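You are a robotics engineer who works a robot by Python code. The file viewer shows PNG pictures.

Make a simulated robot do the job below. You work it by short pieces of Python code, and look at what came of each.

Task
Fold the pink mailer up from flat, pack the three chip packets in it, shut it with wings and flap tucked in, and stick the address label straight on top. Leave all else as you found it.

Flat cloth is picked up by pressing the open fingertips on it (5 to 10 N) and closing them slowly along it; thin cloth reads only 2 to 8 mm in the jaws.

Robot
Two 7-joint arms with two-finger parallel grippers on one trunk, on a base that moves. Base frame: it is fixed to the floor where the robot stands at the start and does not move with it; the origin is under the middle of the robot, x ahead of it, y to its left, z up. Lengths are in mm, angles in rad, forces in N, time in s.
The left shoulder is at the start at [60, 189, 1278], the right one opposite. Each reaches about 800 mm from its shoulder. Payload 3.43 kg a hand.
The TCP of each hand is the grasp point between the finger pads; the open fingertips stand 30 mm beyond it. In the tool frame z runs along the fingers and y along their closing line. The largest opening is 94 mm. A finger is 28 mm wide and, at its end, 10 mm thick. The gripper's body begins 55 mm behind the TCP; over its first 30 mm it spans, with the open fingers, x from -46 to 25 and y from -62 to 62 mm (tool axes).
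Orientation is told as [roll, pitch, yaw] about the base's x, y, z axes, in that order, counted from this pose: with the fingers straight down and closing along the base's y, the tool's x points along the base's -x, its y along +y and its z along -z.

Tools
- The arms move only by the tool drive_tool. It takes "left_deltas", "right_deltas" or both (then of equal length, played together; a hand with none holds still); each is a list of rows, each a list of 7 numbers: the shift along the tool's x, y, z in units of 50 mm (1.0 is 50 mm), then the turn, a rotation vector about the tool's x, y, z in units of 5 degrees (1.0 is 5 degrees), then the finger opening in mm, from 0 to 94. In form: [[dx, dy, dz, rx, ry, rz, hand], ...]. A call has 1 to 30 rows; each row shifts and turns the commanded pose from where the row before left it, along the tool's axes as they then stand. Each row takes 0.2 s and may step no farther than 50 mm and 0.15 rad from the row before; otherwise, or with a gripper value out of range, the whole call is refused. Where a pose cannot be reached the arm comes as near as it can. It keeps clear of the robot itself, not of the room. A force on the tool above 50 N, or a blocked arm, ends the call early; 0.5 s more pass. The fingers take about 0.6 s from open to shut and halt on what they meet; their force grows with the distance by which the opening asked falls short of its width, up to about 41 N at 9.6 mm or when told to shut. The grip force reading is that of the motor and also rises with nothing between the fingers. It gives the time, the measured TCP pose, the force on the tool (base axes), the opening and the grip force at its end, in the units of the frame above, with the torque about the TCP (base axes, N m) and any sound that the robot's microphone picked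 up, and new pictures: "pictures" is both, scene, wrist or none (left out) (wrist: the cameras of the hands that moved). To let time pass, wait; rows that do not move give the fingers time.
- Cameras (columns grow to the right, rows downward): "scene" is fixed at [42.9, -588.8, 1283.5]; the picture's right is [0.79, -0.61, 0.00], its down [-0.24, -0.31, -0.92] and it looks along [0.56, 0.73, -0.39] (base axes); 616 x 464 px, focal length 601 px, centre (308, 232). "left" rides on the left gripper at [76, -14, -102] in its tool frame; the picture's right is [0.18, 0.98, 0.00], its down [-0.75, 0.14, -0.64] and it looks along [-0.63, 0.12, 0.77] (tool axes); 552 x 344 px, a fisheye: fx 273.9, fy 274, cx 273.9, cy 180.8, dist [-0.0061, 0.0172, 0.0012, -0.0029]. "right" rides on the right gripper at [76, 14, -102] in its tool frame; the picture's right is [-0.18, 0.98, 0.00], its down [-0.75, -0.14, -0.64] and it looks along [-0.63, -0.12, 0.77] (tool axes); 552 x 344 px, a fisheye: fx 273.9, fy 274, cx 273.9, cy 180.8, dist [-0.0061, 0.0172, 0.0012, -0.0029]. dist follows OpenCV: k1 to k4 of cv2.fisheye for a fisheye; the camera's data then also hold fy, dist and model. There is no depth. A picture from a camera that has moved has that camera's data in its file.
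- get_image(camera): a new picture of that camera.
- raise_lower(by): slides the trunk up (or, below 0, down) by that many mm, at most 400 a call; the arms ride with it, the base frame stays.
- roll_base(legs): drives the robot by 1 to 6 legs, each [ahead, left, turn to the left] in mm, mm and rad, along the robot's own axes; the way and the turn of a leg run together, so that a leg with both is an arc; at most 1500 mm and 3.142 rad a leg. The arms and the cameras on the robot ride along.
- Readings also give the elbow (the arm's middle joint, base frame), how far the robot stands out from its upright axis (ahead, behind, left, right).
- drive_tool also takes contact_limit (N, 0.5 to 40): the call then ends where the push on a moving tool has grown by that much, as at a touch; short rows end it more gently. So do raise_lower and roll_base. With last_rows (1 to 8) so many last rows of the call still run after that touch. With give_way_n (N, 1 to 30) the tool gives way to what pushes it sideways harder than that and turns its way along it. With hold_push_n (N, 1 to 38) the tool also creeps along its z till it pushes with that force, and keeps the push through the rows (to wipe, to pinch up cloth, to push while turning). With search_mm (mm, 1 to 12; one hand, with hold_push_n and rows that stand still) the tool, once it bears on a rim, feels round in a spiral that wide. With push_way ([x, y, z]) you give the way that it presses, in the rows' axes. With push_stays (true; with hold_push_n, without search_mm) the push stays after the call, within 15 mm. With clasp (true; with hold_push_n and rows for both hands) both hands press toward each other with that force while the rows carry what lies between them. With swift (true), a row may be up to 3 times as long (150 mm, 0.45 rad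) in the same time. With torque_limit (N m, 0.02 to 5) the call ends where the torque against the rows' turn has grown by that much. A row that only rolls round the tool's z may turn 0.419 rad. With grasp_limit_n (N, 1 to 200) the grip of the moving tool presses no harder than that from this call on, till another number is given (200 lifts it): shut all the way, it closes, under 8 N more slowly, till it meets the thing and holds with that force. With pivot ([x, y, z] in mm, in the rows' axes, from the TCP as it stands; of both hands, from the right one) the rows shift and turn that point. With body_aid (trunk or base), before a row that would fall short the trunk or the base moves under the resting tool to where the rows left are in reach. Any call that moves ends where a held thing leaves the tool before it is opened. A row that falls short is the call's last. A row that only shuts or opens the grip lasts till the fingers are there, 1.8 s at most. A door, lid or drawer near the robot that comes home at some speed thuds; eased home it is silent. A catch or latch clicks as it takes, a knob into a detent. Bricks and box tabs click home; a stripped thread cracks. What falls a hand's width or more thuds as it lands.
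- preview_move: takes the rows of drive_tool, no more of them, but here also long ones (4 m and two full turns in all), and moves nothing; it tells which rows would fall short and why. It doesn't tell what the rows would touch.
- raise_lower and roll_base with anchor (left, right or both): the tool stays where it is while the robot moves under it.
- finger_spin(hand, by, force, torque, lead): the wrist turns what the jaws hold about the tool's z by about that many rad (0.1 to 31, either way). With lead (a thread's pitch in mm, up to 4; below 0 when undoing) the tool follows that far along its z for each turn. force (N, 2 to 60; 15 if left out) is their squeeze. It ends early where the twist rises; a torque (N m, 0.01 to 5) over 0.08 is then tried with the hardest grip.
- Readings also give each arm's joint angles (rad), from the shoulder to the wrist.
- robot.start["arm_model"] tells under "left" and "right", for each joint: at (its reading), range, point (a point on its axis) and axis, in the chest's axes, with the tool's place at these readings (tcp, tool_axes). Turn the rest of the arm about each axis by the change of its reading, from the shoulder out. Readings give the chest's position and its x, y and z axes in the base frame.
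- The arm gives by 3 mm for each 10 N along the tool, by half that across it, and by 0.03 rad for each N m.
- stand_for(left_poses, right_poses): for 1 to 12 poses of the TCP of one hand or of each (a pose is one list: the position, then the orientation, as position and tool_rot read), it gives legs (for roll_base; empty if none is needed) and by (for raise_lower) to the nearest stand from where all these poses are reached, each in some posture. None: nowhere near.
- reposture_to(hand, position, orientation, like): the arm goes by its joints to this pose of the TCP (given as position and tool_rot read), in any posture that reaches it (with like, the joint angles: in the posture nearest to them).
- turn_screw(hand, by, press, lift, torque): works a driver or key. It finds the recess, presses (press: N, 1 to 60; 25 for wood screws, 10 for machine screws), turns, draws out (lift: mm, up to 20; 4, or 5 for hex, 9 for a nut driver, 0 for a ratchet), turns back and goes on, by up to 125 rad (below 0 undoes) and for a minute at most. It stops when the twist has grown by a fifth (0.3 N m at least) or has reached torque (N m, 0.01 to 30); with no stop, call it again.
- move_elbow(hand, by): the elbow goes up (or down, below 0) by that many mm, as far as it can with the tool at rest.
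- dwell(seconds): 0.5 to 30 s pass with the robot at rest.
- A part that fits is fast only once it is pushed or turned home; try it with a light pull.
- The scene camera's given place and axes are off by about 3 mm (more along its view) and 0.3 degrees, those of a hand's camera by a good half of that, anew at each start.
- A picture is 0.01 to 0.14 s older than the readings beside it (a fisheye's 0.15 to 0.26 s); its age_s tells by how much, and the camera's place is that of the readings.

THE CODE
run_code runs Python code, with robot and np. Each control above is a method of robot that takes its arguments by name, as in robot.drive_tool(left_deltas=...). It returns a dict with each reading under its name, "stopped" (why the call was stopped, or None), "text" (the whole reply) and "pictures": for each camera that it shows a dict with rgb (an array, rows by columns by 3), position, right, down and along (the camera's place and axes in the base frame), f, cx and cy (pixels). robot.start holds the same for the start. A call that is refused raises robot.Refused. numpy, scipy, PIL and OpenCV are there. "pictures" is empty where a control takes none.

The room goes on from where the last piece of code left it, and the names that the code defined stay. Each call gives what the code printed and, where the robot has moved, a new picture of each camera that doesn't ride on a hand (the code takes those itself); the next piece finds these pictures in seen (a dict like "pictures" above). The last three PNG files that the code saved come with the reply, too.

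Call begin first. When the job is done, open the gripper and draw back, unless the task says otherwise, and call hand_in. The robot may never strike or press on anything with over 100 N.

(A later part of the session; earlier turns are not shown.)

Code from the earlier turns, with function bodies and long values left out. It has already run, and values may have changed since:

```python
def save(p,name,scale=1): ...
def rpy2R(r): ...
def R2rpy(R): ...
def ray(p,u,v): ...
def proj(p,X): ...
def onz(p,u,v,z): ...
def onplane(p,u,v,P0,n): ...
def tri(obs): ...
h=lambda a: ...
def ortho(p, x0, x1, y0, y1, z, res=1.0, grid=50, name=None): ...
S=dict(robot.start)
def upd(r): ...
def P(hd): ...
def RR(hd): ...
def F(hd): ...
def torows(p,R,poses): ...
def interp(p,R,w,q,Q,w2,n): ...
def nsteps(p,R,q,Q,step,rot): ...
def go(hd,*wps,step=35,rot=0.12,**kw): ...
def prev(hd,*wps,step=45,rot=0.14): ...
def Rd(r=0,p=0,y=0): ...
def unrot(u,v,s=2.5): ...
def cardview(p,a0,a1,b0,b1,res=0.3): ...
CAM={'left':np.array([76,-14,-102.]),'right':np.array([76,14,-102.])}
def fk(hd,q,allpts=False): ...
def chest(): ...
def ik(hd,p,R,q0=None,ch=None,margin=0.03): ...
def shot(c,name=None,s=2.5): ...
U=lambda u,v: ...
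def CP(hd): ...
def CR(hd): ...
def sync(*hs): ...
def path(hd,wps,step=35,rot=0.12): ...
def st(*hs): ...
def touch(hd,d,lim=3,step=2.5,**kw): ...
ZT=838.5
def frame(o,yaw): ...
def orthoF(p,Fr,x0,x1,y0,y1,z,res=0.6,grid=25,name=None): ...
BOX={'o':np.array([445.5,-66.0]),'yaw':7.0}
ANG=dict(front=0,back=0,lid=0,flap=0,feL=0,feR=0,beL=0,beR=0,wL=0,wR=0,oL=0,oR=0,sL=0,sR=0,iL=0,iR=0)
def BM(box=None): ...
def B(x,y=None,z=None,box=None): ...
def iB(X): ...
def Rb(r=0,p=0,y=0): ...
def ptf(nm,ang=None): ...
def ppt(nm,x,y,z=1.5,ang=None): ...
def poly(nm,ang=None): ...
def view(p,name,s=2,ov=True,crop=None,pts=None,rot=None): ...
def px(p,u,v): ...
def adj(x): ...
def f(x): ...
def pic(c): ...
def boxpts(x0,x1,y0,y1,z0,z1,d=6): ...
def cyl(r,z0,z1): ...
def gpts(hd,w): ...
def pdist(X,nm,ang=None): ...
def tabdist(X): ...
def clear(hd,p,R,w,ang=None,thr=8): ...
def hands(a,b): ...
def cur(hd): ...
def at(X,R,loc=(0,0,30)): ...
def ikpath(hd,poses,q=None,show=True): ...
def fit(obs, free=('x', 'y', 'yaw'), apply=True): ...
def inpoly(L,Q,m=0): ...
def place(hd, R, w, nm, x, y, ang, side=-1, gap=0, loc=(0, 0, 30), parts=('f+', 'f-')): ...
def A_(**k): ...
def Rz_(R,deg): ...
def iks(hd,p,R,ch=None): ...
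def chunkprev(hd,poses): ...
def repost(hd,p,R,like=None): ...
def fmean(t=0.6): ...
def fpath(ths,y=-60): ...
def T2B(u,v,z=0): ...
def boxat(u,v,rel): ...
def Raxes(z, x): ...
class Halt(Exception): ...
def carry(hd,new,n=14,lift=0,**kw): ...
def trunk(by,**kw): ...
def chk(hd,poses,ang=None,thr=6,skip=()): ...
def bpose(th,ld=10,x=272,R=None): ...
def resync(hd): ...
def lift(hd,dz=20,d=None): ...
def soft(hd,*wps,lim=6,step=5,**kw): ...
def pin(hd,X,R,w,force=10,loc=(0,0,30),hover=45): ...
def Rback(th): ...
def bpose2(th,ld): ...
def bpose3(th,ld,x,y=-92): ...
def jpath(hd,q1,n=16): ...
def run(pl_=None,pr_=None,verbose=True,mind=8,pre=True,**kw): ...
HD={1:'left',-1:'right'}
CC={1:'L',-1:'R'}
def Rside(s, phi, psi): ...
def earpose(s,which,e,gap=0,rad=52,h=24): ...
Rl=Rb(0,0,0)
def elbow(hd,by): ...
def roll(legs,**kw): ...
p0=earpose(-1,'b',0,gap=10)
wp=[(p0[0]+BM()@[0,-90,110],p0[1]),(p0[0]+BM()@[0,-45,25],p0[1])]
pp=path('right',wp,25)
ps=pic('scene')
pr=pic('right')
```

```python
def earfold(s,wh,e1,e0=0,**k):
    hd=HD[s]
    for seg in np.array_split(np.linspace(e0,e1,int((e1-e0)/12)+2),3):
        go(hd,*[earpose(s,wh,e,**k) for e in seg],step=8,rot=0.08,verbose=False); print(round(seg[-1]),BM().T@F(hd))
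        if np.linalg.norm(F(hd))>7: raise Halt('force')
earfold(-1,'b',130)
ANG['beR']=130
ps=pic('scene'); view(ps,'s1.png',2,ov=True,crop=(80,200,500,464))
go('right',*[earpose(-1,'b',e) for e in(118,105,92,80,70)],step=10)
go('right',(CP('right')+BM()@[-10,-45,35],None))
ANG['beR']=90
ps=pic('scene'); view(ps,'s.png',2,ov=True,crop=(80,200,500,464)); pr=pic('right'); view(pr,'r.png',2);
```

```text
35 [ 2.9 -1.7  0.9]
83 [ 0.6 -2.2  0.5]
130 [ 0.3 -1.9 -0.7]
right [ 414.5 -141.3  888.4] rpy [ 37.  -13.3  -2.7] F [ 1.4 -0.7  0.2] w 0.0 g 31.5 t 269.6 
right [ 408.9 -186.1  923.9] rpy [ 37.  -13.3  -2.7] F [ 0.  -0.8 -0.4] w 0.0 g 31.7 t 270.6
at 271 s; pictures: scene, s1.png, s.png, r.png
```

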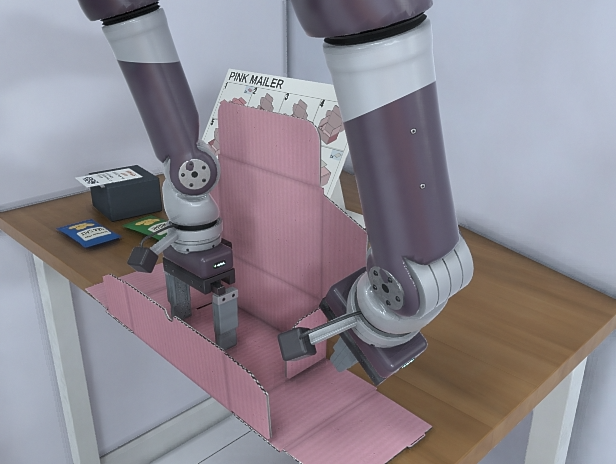

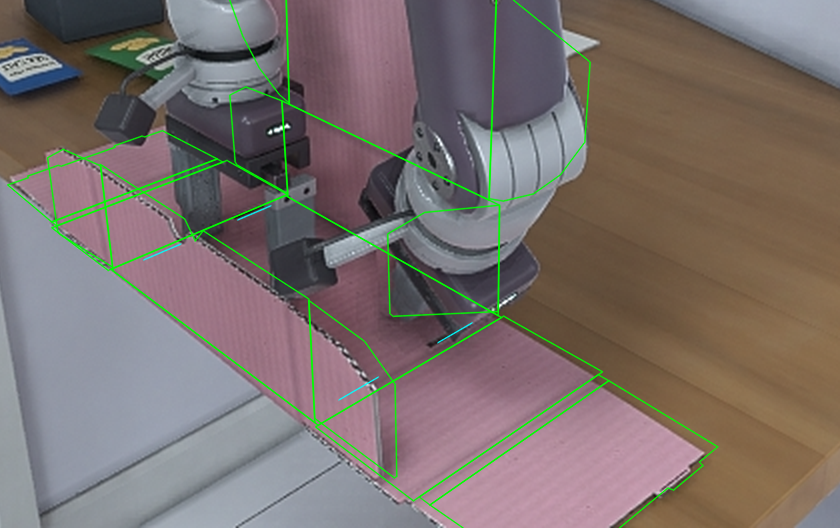

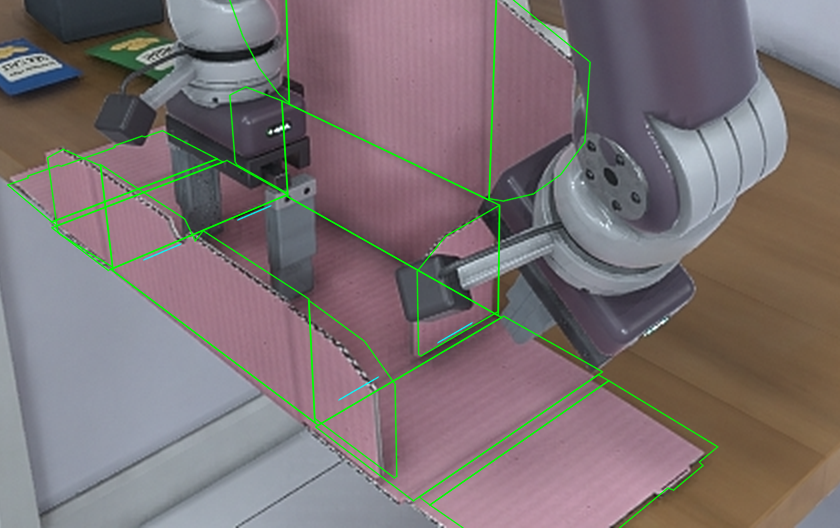

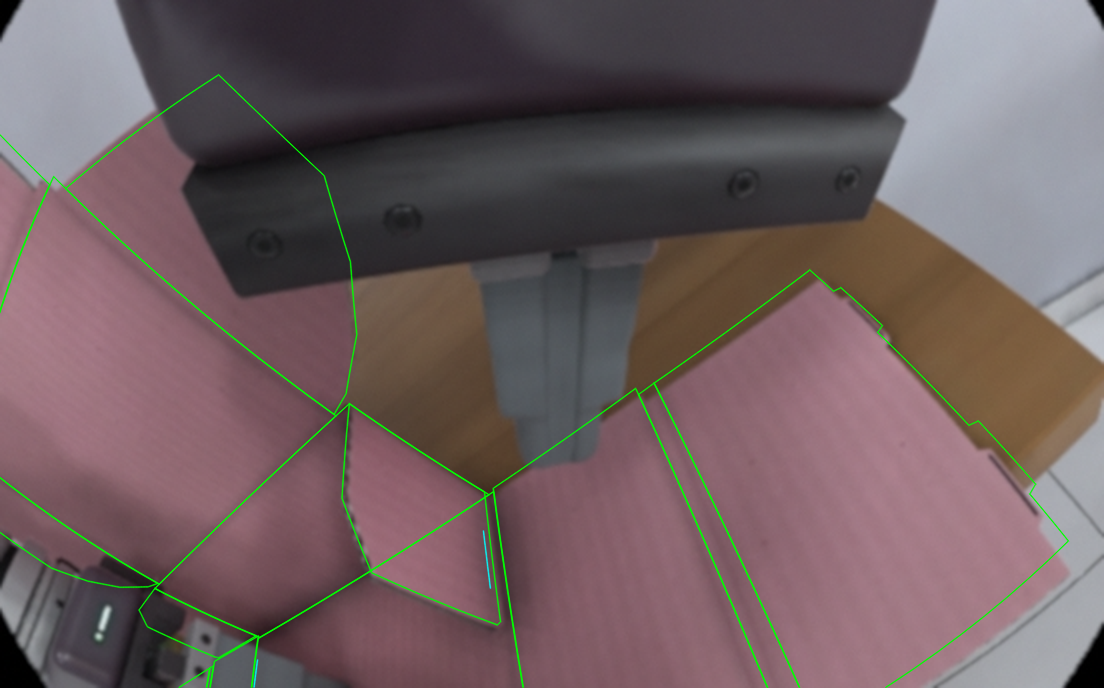

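```python
fit([(ps,704,456,'iR',143,-281,3),(ps,165,129,'iL',143,281,3),(ps,11,179,'iL',5,281,3),(pr,818,281,'iR',143,-281,3),(pr,1071,575,'iR',5,-281,3)])
p0=earpose(-1,'f',0,gap=10)
wp=[(p0[0]+BM()@[50,-75,100],p0[1]),(p0[0]+BM()@[-5,-60,55],p0[1]),(p0[0]+BM()@[0,-25,15],p0[1])]
pp=path('right',wp,25); b=chk('right',pp,thr=6); assert not b; run(None,pp); sync('right')
soft('right',p0,step=8)
earfold(-1,'f',132)
ANG['feR']=132
ps=pic('scene'); view(ps,'s1.png',2,ov=True,crop=(80,200,500,464))
go('right',*[earpose(-1,'f',e) for e in(118,105,92,80,70)],step=10)
Rtop=Rb(0,0,0)
go('right',(CP('right')+BM()@[10,-30,70],None))
ANG['feR']=90
ps=pic('scene'); view(ps,'s.png',2,ov=True,crop=(80,200,500,464)); pr=pic('right'); view(pr,'r.png',2.5);
```

```text
fit [294.3   9.1] 5.7 {} res [2.6 2.  1.  0.4 1.9]
right rows 11 near: []
right [ 290.6 -195.5  905.5] rpy [31.7  0.   5.6] F [-0.1  0.8  0.7] w 0.0 g 32.2 t 273.2 
right [ 284.5 -172.2  889.3] rpy [31.7  0.   5.6] F [ 0.1 -0.2 -0.9] w 0.0 g 32.2 t 274.7 
44 [-0.7  0.4  0.1]
88 [-0.1  0.1  0.1]
132 [-0.7 -1.5 -0.6]
right [ 355.2 -143.3  888.6] rpy [32.3 -0.1  5.8] F [-0.3  0.3  0.1] w 0.0 g 31.6 t 283.7 
right [ 366.3 -172.4  958.4] rpy [32.1 -0.3  5.8] F [0.2 0.4 0.2] w 0.0 g 31.4 t 284.8
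at 285 s; pictures: scene, s1.png, s.png, r.png
```

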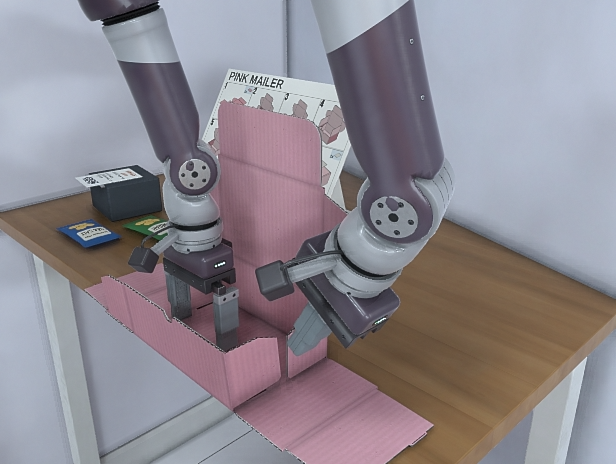

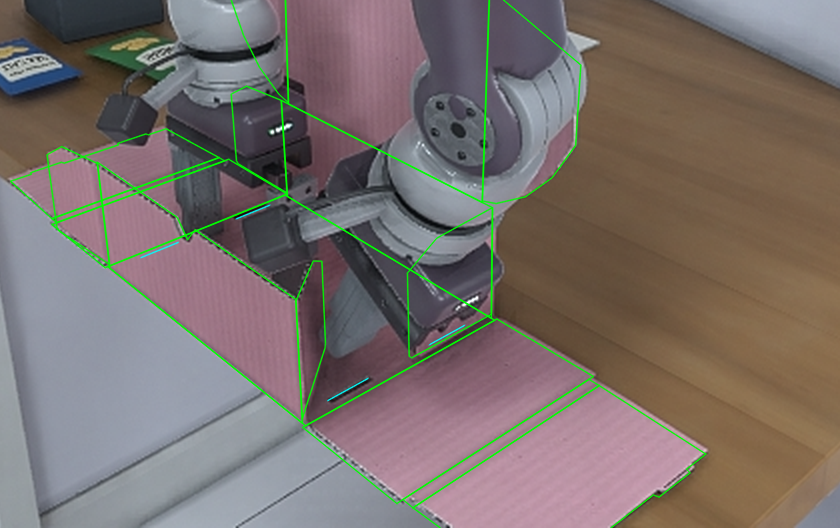

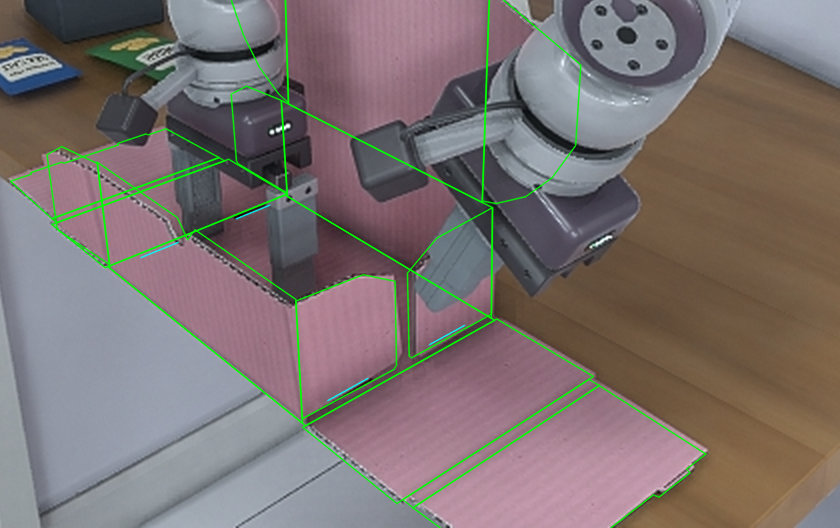

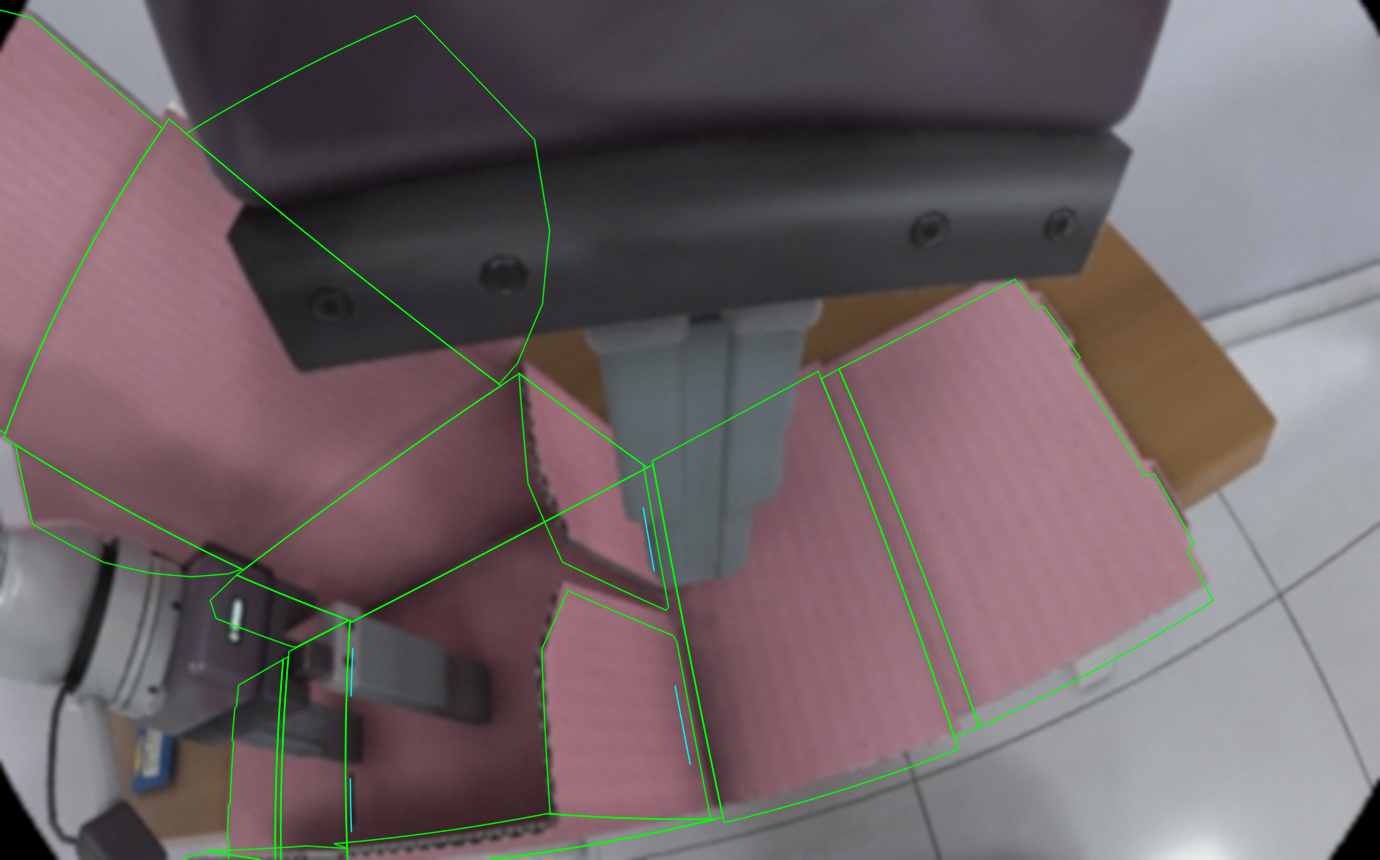

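```python
def camat(hd,X,R): return np.array(X)-R@CAM[hd]
Rv=Rside(-1,22,0); pv=camat('right',B(-10,-112,270),Rv)
pp=path('right',[(pv,Rv,94)],25); b=chk('right',pp,thr=10); assert not b; run(None,pp)
pr=pic('right'); view(pr,'r.png',4,ov=False,crop=(100,110,420,344)); ps=pic('scene')
```

```text
right rows 5 near: []
right [ 370.   -70.1 1008. ] rpy [21.9  0.   5.6] F [0.3 0.5 0.1] w 94.2 g 0.0 t 286.3
at 286 s; pictures: scene, r.png
```

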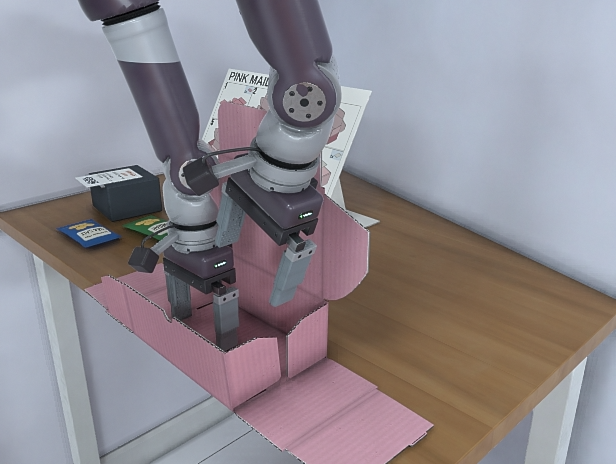

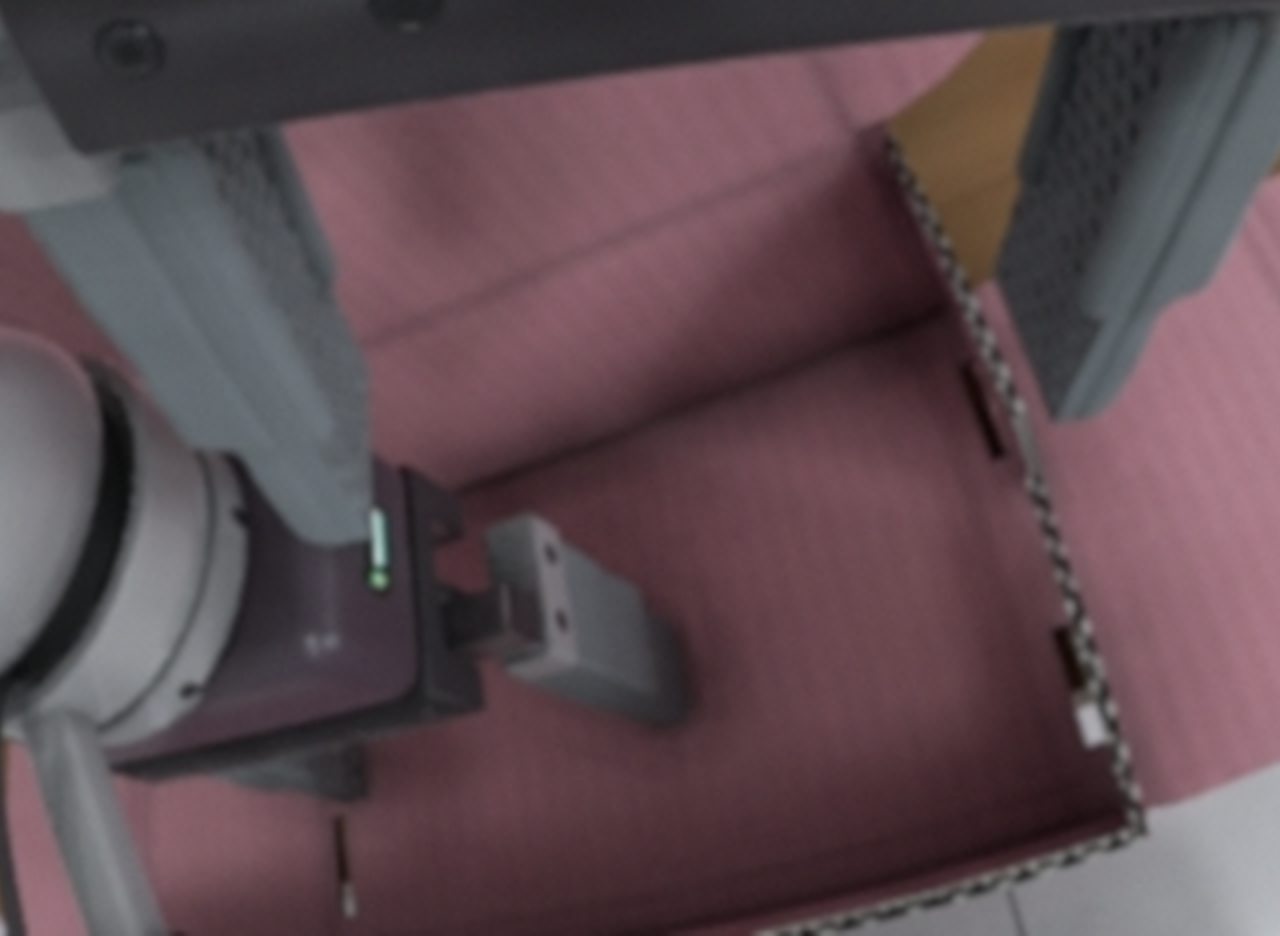

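```python
def bp(p,u,v,z): return iB(onz(p,*px(p,u,v),ZT+z))
for nm,u,v,z in[('rear hinge top',888,138,81.5),('rear 46',975,315,78.5),('rear tip',1022,430,64.5),('front tip',1036,482,64.5),('front 46',1065,580,78.5),('front hinge',1137,830,81.5),('slot rear a',966,366,3),('slot rear b',997,457,3),('slot front a',1060,630,3),('slot front b',1096,744,3),('front wall top',800,930,82.5),('back crease',945,314,3),('back crease',460,490,3),('oR front',1150,806,3)]:
    print(nm,bp(pr,u,v,z))
print(iB(pr['position']))
```

```text
rear hinge top [ 148.4 -111.1   81.5]
rear 46 [ 100.3 -114.2   78.5]
rear tip [  79.5 -115.    64.5]
front tip [  68.  -114.    64.5]
front 46 [  43.4 -112.7   78.5]
front hinge [  -2.6 -110.9   81.5]
slot rear a [ 129.3 -108.2    3. ]
slot rear b [ 101.1 -107.6    3. ]
slot front a [  52.  -108.2    3. ]
slot front b [  22.4 -107.9    3. ]
front wall top [ -3.  -53.5  82.5]
back crease [ 146.9 -107.8    3. ]
back crease [147.3  49.2   3. ]
oR front [   3.8 -115.2    3. ]
[  -7.5 -111.2  269.2]
at 286 s; pictures: none, as the robot has not moved
```

```python
BOX['o']=B(1,-1,0)[:2]; ANG.update(beR=87,feR=87.5,front=88,back=90)
def Rlift(s): return Rb(0,-44,-s*12)
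def liftpose(s,th,gap=0):
    R=Rlift(s); nm='o'+CC[s]
    return (place(HD[s],R,0,nm,10,s*176,A_(**{nm:th}),gap=gap),R,0)
pp=[]
for th in(0,15,30,45,60,75,85):
    p=liftpose(-1,th); pp.append(p); print(th,iB(p[0]+p[1][:,2]*30),[c for c in clear('right',*p,A_(oR=th),9) if not(c.startswith('f') and 'oR' in c)],hands(cur('left'),p))
p0=liftpose(-1,0,gap=8); print(clear('right',*p0,thr=12))
wp=[(at(B(20,-200,120),Rside(-1,25,20)),Rside(-1,25,20),0),(at(B(-45,-185,50),Rlift(-1)),Rlift(-1),0),(p0[0]+BM()@[-38,0,12],p0[1],0)]
ap=path('right',wp,25); chk('right',ap,thr=10); chunkprev('right',ap+[p0]+pp)
```

```text
0 [  10.  -176.   -33.5] ['f-/sR 2'] 131
15 [  10.  -182.4  -14.2] ['f+/sR 8', 'f-/sR 3', 'f-/iR 4'] 134
30 [  10.  -183.5    5.1] ['f+/sR 5', 'f+/iR 8', 'f-/sR 5', 'f-/iR 6'] 134
45 [  10.  -178.8   24.3] ['f+/sR 4', 'f+/iR 7', 'f-/sR 8', 'f-/iR 8', 'body/iR 9'] 130
60 [  10.  -167.4   42.2] ['f+/sR 1', 'f+/iR 6'] 120
75 [  10.  -145.7   57.2] ['f+/sR -0', 'f+/iR 1'] 100
85 [  10.  -133.5   62. ] ['f+/feR 8', 'f+/sR 1', 'f+/iR 1'] 88
['f+/oR 6', 'f-/oR 3', 'f-/sR 7', 'f-/iR 11']
right rows 16 near: []
right hand would fall short: row 12 (row 12: the arm would meet the robot's body; short by 7.0 mm and 0.035 rad; another posture of the arm reaches the last pose; with body_aid the robot looks for a place from which the rows are in reach)
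at 286 s; pictures: scene
```

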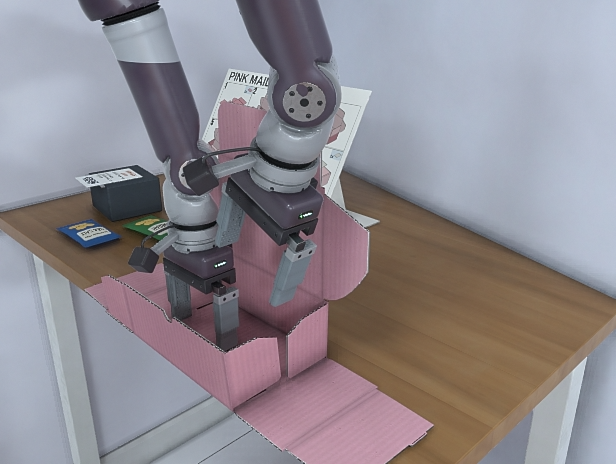

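```python
def Rlift(s): return Rb(0,-42,-s*18)
def liftpose(s,th,gap=0):
    R=Rlift(s); nm='o'+CC[s]
    return (place(HD[s],R,0,nm,12,s*170,A_(**{nm:th}),gap=gap),R,0)
pp=[liftpose(-1,th) for th in(0,15,30,45,60,75,86)]
for th,p in zip((0,15,30,45,60,75,86),pp): print(th,iB(p[0]+p[1][:,2]*30),[c for c in clear('right',*p,A_(oR=th),7) if not(c.startswith('f') and 'oR' in c)])
p0=liftpose(-1,0,gap=8)
Rm=Rb(0,-28,30)
wp=[(at(B(20,-200,110),Rside(-1,25,15)),Rside(-1,25,15),0),(at(B(-22,-185,25),Rm),Rm,0),(p0[0]+BM()@[-33,-5,15],p0[1],0)]
ap=path('right',wp,25); chk('right',ap,thr=10); chunkprev('right',ap+[p0]+pp)
```

```text
0 [  12.  -170.   -39.8] ['f-/sR 5']
15 [  12.  -177.5  -19.1] ['f-/sR 2', 'f-/iR 4']
30 [  12.  -179.3    0.5] ['f+/sR 4', 'f-/sR 4', 'f-/iR 6', 'body/iR 6']
45 [  12.  -175.4   19.3] ['f+/sR 5', 'body/iR 0']
60 [  12.  -164.6   37. ] ['f+/sR 3', 'f+/iR 7', 'body/iR 7']
75 [  12.  -147.5   50.5] ['f+/sR 0', 'f+/iR 5']
86 [  12.  -132.7   56.3] ['f+/feR 7', 'f+/sR 0', 'f+/iR 3']
right rows 15 near: [(13, ['f+/oR 10', 'f-/oR 7'])]
every row is in reach
at 286 s; pictures: scene
```

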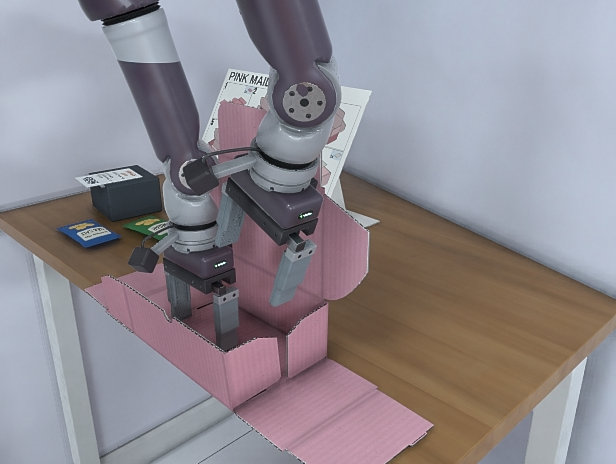

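```python
def liftpose(s,th,gap=0):
    R=Rlift(s); nm='o'+CC[s]
    return (place(HD[s],R,0,nm,5 if th<55 else 9,s*170,A_(**{nm:th}),gap=gap),R,0)
p0=liftpose(-1,0,gap=8)
wp=[(at(B(20,-200,110),Rside(-1,25,15)),Rside(-1,25,15),0),(at(B(-28,-185,30),Rm),Rm,0),(p0[0]+BM()@[-30,-5,15],p0[1],0)]
ap=path('right',wp,25); b=chk('right',ap,thr=10); assert not b
run(None,ap); sync('right')
soft('right',p0,step=7)
for seg in([0,10,20],[30,45],[60]):
    go('right',*[liftpose(-1,t) for t in seg],step=7,verbose=False); print(seg[-1],BM().T@F('right'),F('left'))
ANG['oR']=60
ps=pic('scene'); view(ps,'s.png',2,ov=True); pr=pic('right'); view(pr,'r.png',2);
```

```text
right rows 15 near: [(13, ['f-/oR 8'])]
Traceback (most recent call last):
  File "code68", line 7, in <module>
    ap=path('right',wp,25); b=chk('right',ap,thr=10); assert not b
                                                             ^^^^^
AssertionError
at 286 s; pictures: none, as the robot has not moved
```

```python
wp=[(at(B(20,-200,110),Rside(-1,25,15)),Rside(-1,25,15),0),(at(B(-34,-185,30),Rm),Rm,0),(p0[0]+BM()@[-33,-5,12],p0[1],0)]
ap=path('right',wp,25); b=chk('right',ap,thr=9); assert not b
run(None,ap); sync('right')
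soft('right',p0,step=7)
for seg in([0,10,20],[30,45],[60]):
    go('right',*[liftpose(-1,t) for t in seg],step=7,verbose=False); print(seg[-1],BM().T@F('right'),F('left'))
ANG['oR']=60
ps=pic('scene'); view(ps,'s.png',2,ov=True); pr=pic('right'); view(pr,'r.png',2);
```

```text
right rows 15 near: []
right [ 265.5 -176.9  830. ] rpy [ -0.1 -41.8  23.9] F [ 0.2 -0.5 -0.6] w 0.2 g 31.5 t 289.8 
right [ 300.4 -168.5  819.3] rpy [  0.4 -42.3  23.5] F [0.4 0.4 0.1] w 0.2 g 32.1 t 291.6 
20 [-2.2 -0.2 -2.2] [-0.8  1.2 13.9]
45 [-1.9  0.4 -3.1] [ 0.8 -0.6 14.8]
60 [-2.2 -0.1 -2.9] [ 1.5 -0.7 13.5]
at 296 s; pictures: scene, s.png, r.png
```

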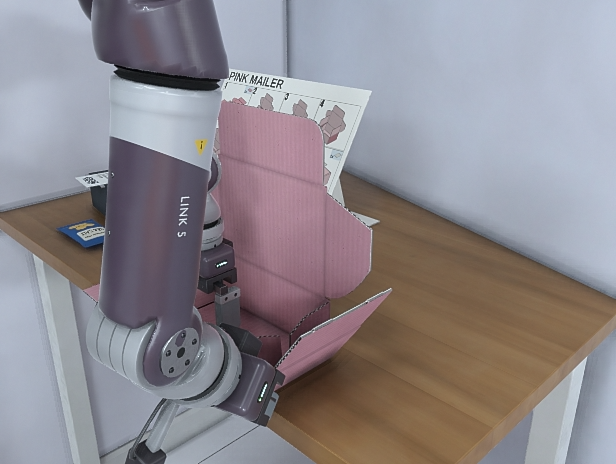

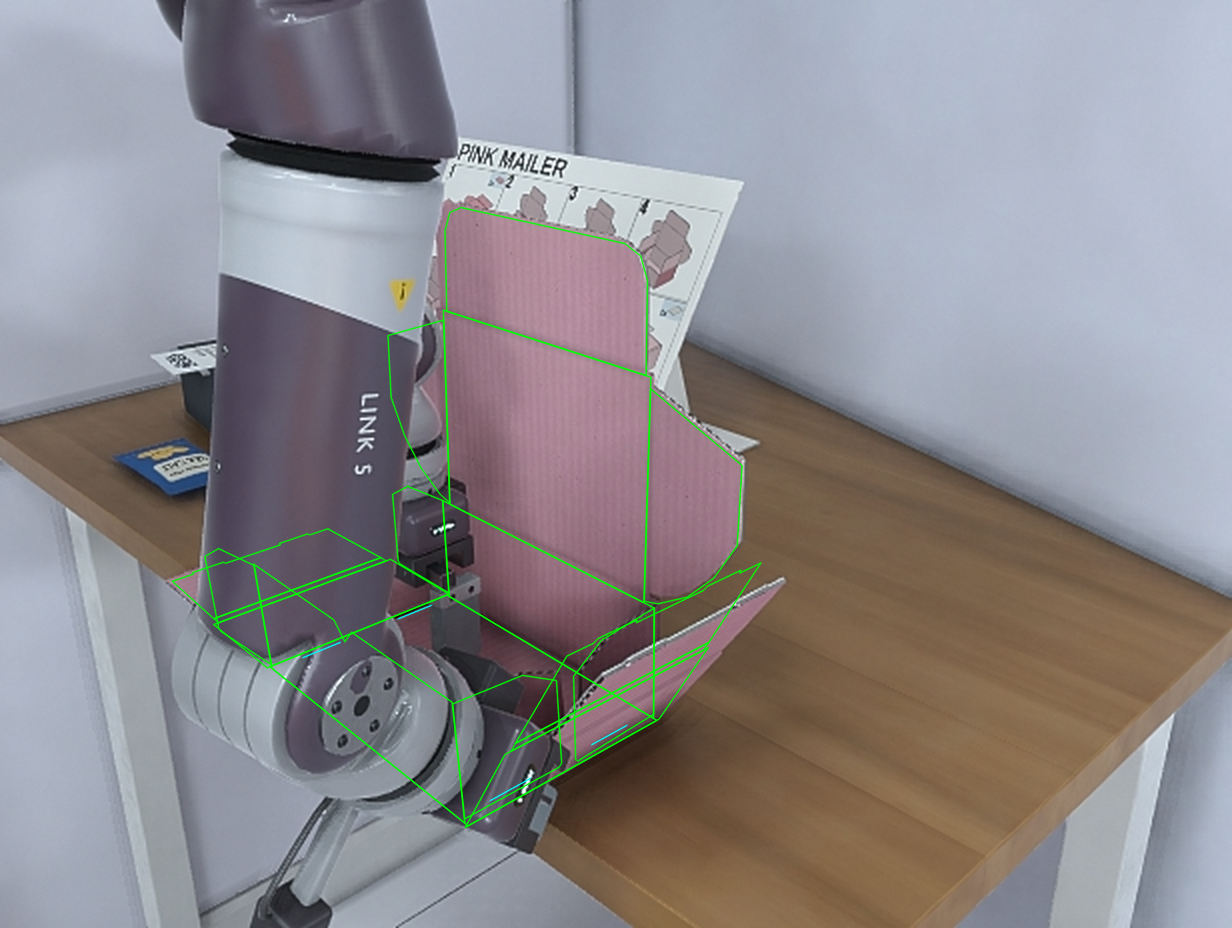

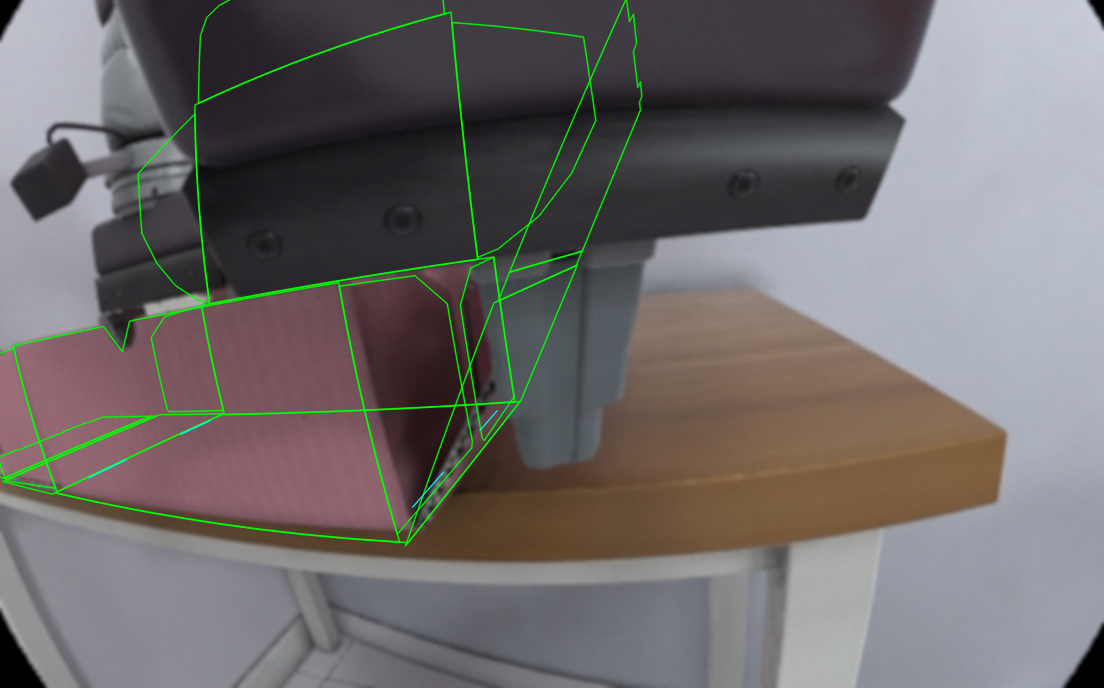

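```python
def rotbox(deg,about):
    c=B(about[0],about[1],0); BOX['yaw']+=deg; BOX['o']=BOX['o']+(c-B(about[0],about[1],0))[:2]
rotbox(1.2,(70,48))
for seg in([66,74],[84]):
    go('right',*[liftpose(-1,t) for t in seg],step=6,verbose=False); print(seg[-1],BM().T@F('right'),F('left'))
ANG['oR']=84
ps=pic('scene'); view(ps,'s.png',2,ov=True); pr=pic('right'); view(pr,'r.png',2);
```

```text
74 [-0.6 -1.4 -1.3] [ 0.7 -0.8 15.8]
84 [-0.2 -1.8 -2.5] [ 0.7  0.4 15.5]
at 298 s; pictures: scene, s.png, r.png
```

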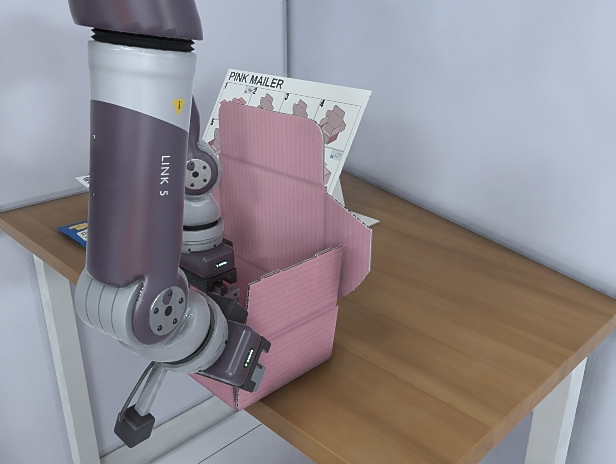

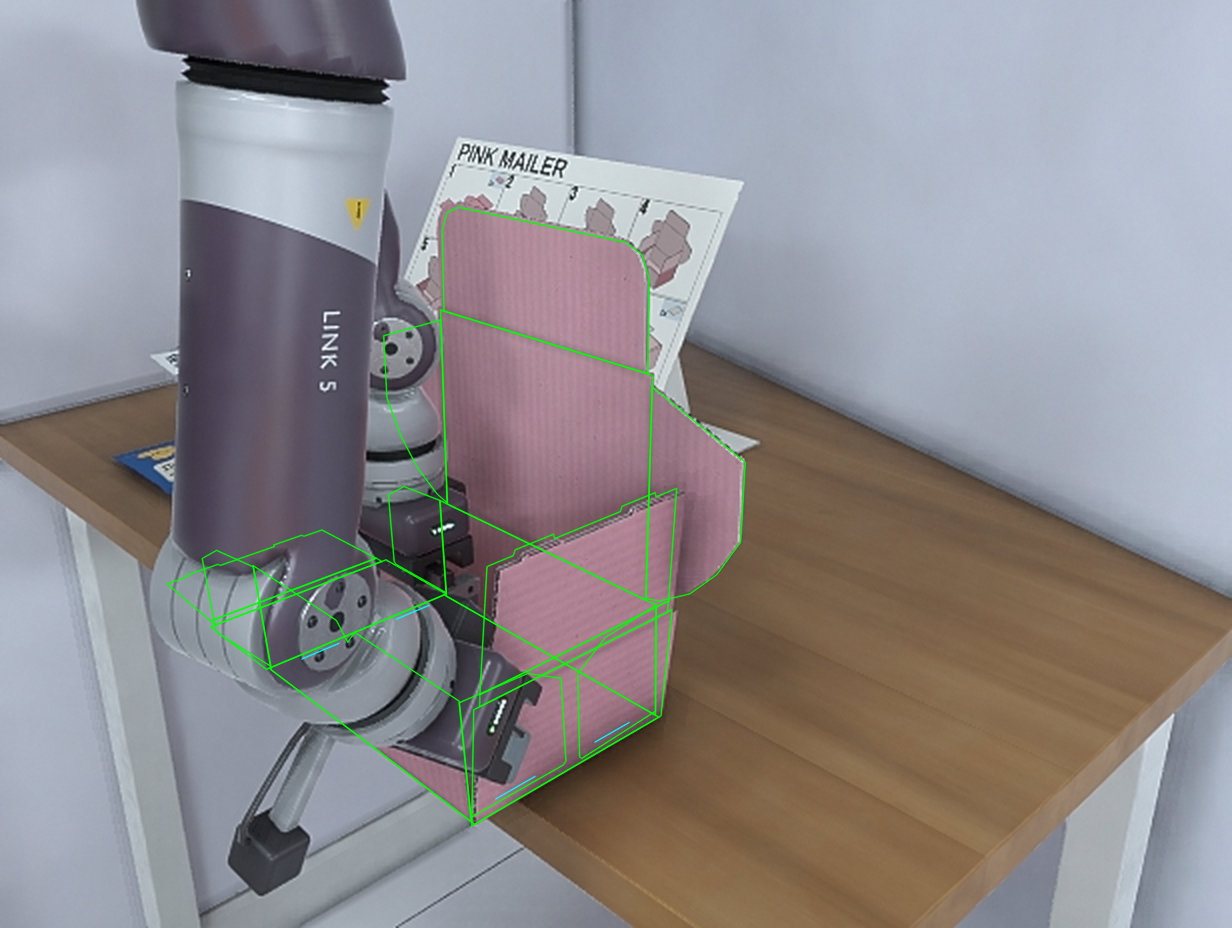

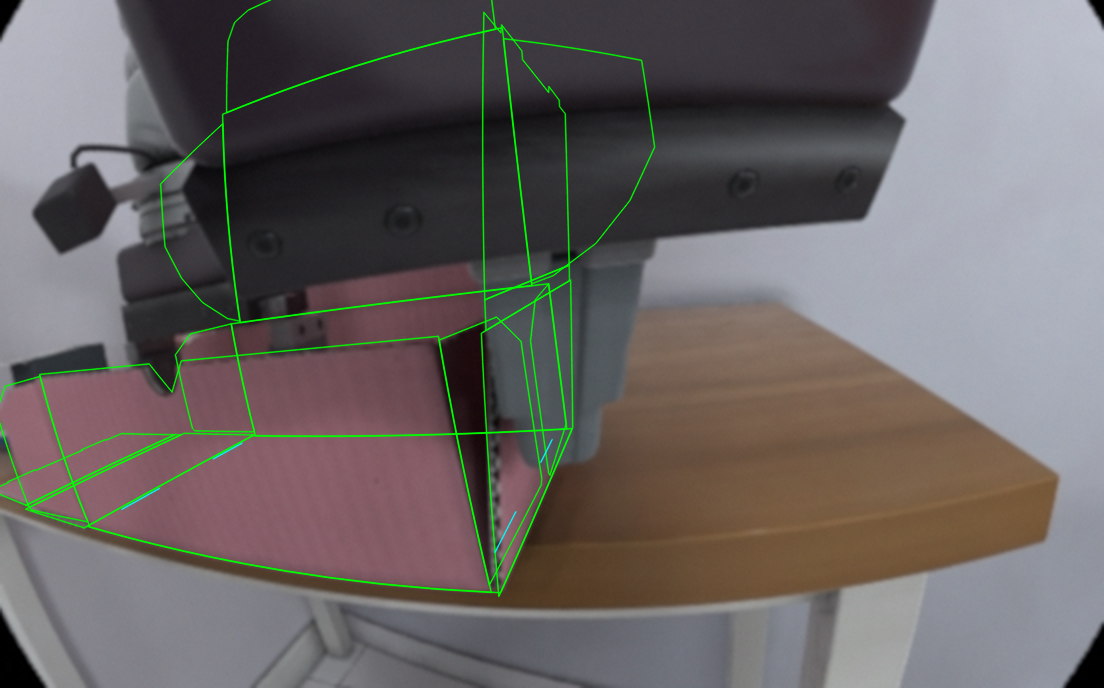

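```python
go('right',*[liftpose(-1,t) for t in (72,60,48,38)],step=9)
ANG['oR']=48
wp=[(at(B(-12,-240,15),Rlift(-1)),Rlift(-1),0),(at(B(-15,-290,60),Rm),Rm,0),(at(B(20,-330,190),Rm),Rm,0)]
ap=path('right',wp,20); chk('right',ap,thr=6); run(None,ap)
Rv=Rb(0,0,0); pv=at(B(74,-300,200),Rv)
q,e_=ik('right',pv,Rv,[0.1,0.6,0.5,1.6,0,0.4,0]); print(S['right_joint angles'],np.round(q,2).tolist(),e_)
jp=jpath('right',q); b=chk('right',jp,thr=30); assert not b
repost('right',pv,Rv,q)
go('right',(None,None,94))
ps=pic('scene'); view(ps,'s.png',2,ov=True); pr=pic('right'); view(pr,'r.png',2);
```

```text
right [ 306.5 -174.9  877.1] rpy [  0.2 -42.2  24.9] F [-0.6 -0.1  0.3] w 0.2 g 31.5 t 300.1 
right rows 16 near: []
right [ 346.2 -327.1 1055.6] rpy [  0.1 -27.8  35.6] F [-0.2 -0.2 -1. ] w 0.2 g 31.7 t 303.7 
[0.609, 0.428, 0.382, 1.95, -1.969, -0.497, 0.827] [0.22, 0.52, 0.37, 1.54, -0.0, 0.7, -0.33] 0.00041116003916958136
right rows 16 near: []
right [ 407.2 -282.4 1068.6] rpy [-0.3  0.2  6.9] F [-0.1  0.3 -0.1] w 0.2 g 32.1 t 306.2 
[0.216, 0.609, 0.188, 1.665, -0.009, 0.677, -0.328]
right [ 406.5 -282.8 1067.9] rpy [-0.1  0.1  6.8] F [ 0.3 -0.5  0.6] w 93.7 g 0.1 t 306.9
at 307 s; pictures: scene, s.png, r.png
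```

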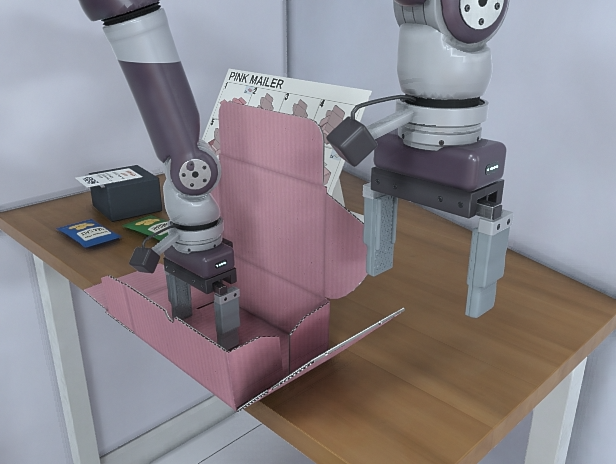

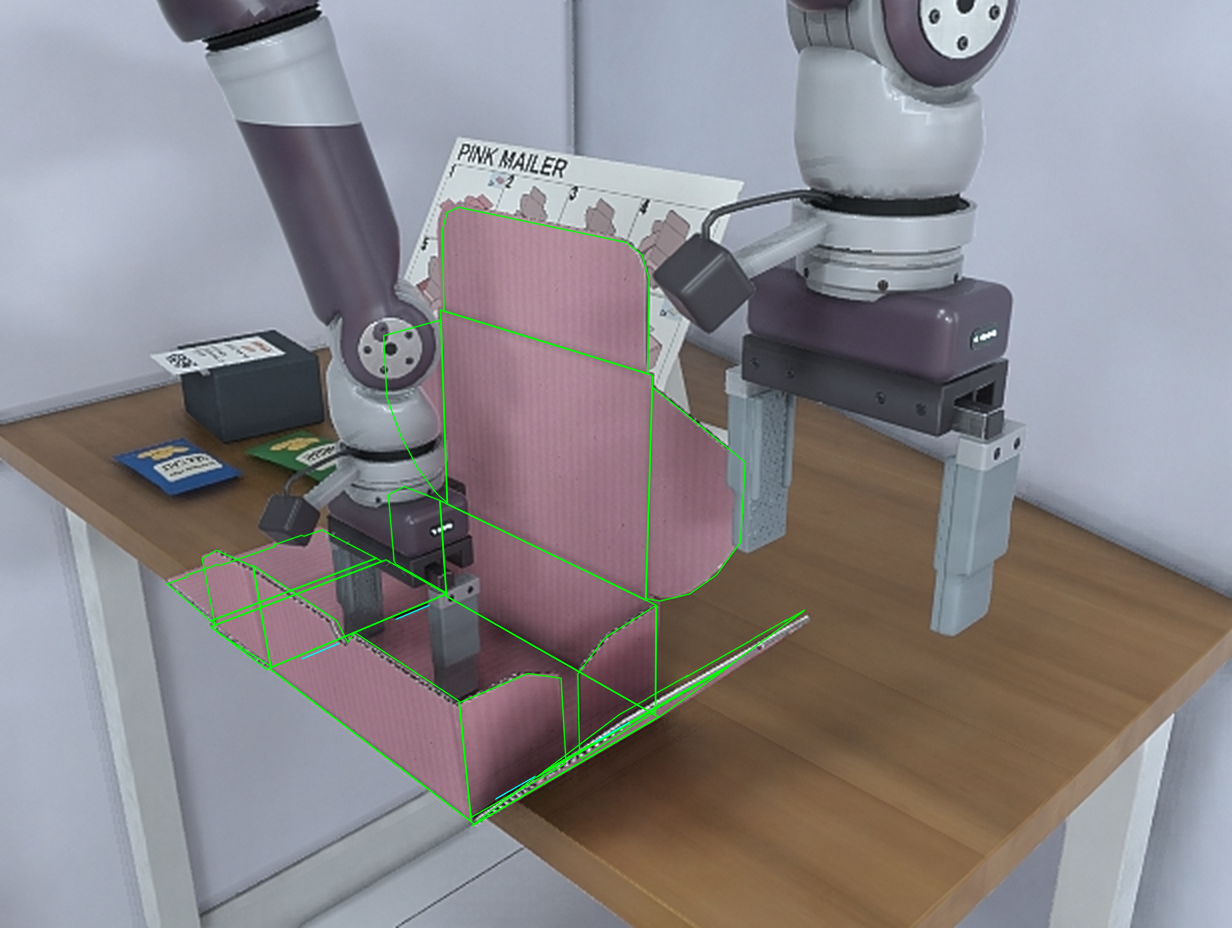

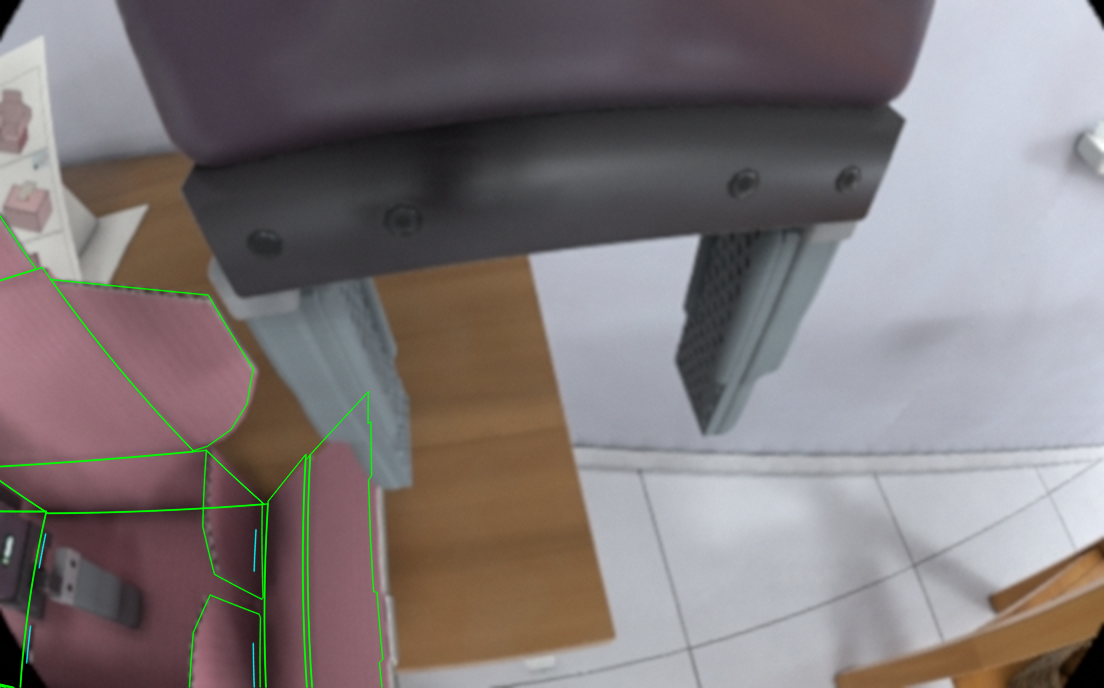

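```python
ANG['oR']=46
lift('left',18)
go('left',(at(B(70,60,22),Rb()),Rb(),50),verbose=False)
pin('left',B(70,72,3),Rb(),50,14,hover=20)
def sidepose(s,u,z,rho,w,x=74):     # (u,z): pad-side tip corner of the inner finger; u is inward from the side crease
    R=Rside(s,rho,0); return (at(B(x,s*(114-u),z),R,(0,-s*w/2,30)),R,w)
def rollpose(s,beta,r=None,e=2.5,uA=-6.0):
    r=np.interp(beta,[60,120,165],[56,55,60]) if r is None else r
    rho=np.interp(beta,[40,80,105,135,160],[10,15,15,7,0]); b=np.radians(beta); ro=np.radians(rho)
    H=np.array([0,82.5])+8*np.array([np.sin(b/2),np.cos(b/2)]); C=H+r*np.array([np.sin(b),np.cos(b)])+(1.5+e)*np.array([-np.cos(b),np.sin(b)])
    c1=C-10*np.array([np.cos(ro),np.sin(ro)])*np.clip((95-beta-rho)/10,0,1)
    ua=uA-np.interp(beta,[60,85,100],[35,14,0])
    return sidepose(s,c1[0],c1[1],rho,min(94,(c1[0]-ua)/np.cos(ro)))
def rollang(s,beta): c=CC[s]; return {'o'+c:90,'s'+c:beta/2,'i'+c:beta/2}
for be in(45,60,75,90,105,120,135,150,165,178):
    p=rollpose(-1,be); a=A_(**rollang(-1,be)); print(be,iB(p[0]),round(p[2]),clear('right',*p,a,7),hands(cur('left'),p),[c for c in clear('left',*cur('left'),a,20) if 'R' in c])
ph1=[sidepose(-1,u,z,10,94) for u,z in[(-145,100),(-120,102),(-92,116),(-62,126),(-32,130),(-2,130),(20,127)]]
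print(clear('right',*ph1[0],thr=20))
chunkprev('right',path('right',ph1+[rollpose(-1,b) for b in(60,90,120,150,178)],45))
```

```text
left [359.9  86.9 873.1] rpy [0.1 0.  6.9] F [-1.2  0.7 13.3] w 51.1 g 0.1 t 314.1 
45 [  74.  -125.   153.3] 72 ['f+/iR 2'] 85 []
60 [  74.  -120.6  139. ] 84 ['f+/iR 2'] 73 []
75 [  74.  -109.5  124.5] 83 ['f+/iR 2'] 62 []
90 [ 74.  -98.9 110.9] 79 ['f+/iR 3'] 53 []
105 [ 74.  -94.4  97. ] 69 ['f+/iR 3', 'f-/feR 5', 'f-/beR 4', 'f-/oR 5'] 54 []
120 [ 74.  -94.4  85.8] 64 ['f+/iR 2', 'f-/feR 5', 'f-/beR 4', 'f-/oR 5'] 58 []
135 [ 74.  -95.5  74.6] 57 ['f+/iR 3', 'f-/feR 5', 'f-/beR 4', 'f-/oR 5'] 53 []
150 [ 74.  -98.3  64.9] 46 ['f+/iR 2', 'f-/feR 5', 'f-/beR 4', 'f-/oR 5', 'f-/sR 7'] 49 []
165 [  74.  -103.3   56.6] 33 ['f+/iR 2', 'f-/feR 5', 'f-/beR 4', 'f-/oR 4', 'f-/sR 5'] 51 []
178 [  74.  -110.    52.8] 20 ['f+/sR 5', 'f+/iR 2', 'f-/feR 5', 'f-/beR 4', 'f-/oR 4', 'f-/sR 5'] 58 []
['f+/iR 19']
every row is in reach
at 314 s; pictures: scene
```

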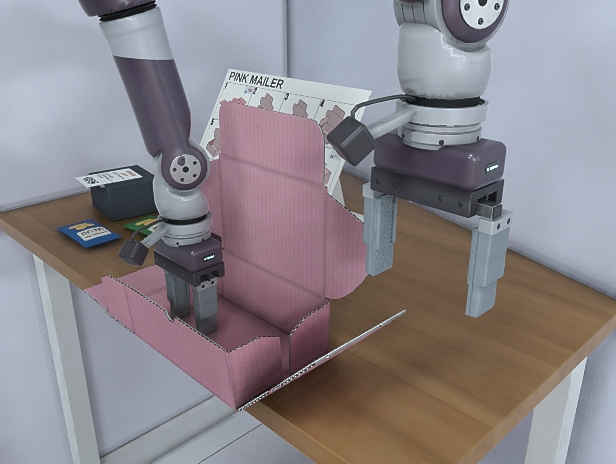

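```python
go('right',(ph1[0][0]+[0,0,60],ph1[0][1],94),ph1[0],step=20); sync('right')
go('right',*ph1[1:5],step=12); print(BM().T@F('right'))
ps=pic('scene'); view(ps,'s1.png',2,ov=False,crop=(80,120,500,464))
go('right',*ph1[5:],rollpose(-1,45),rollpose(-1,60),step=8); print(BM().T@F('right'))
ANG.update(rollang(-1,60))
ps=pic('scene'); view(ps,'s.png',2,ov=True,crop=(80,120,500,464)); pr=pic('right'); view(pr,'r.png',2);
```

```text
right [ 407.3 -292.8  959.6] rpy [10.1  0.1  6.9] F [-0.7  1.  -0.6] w 93.7 g 0.1 t 315.7 
right [ 394.9 -180.4  990. ] rpy [10.   0.1  6.9] F [-0.1 -0.8  1. ] w 93.6 g 0.0 t 318.6 
[-0.2 -0.8  1. ]
right [ 383.7 -104.   978.2] rpy [12.4 -0.2  6.6] F [0.4 0.4 2.6] w 84.0 g 0.5 t 321.5 
[0.4 0.3 2.6]
at 321 s; pictures: scene, s1.png, s.png, r.png
```

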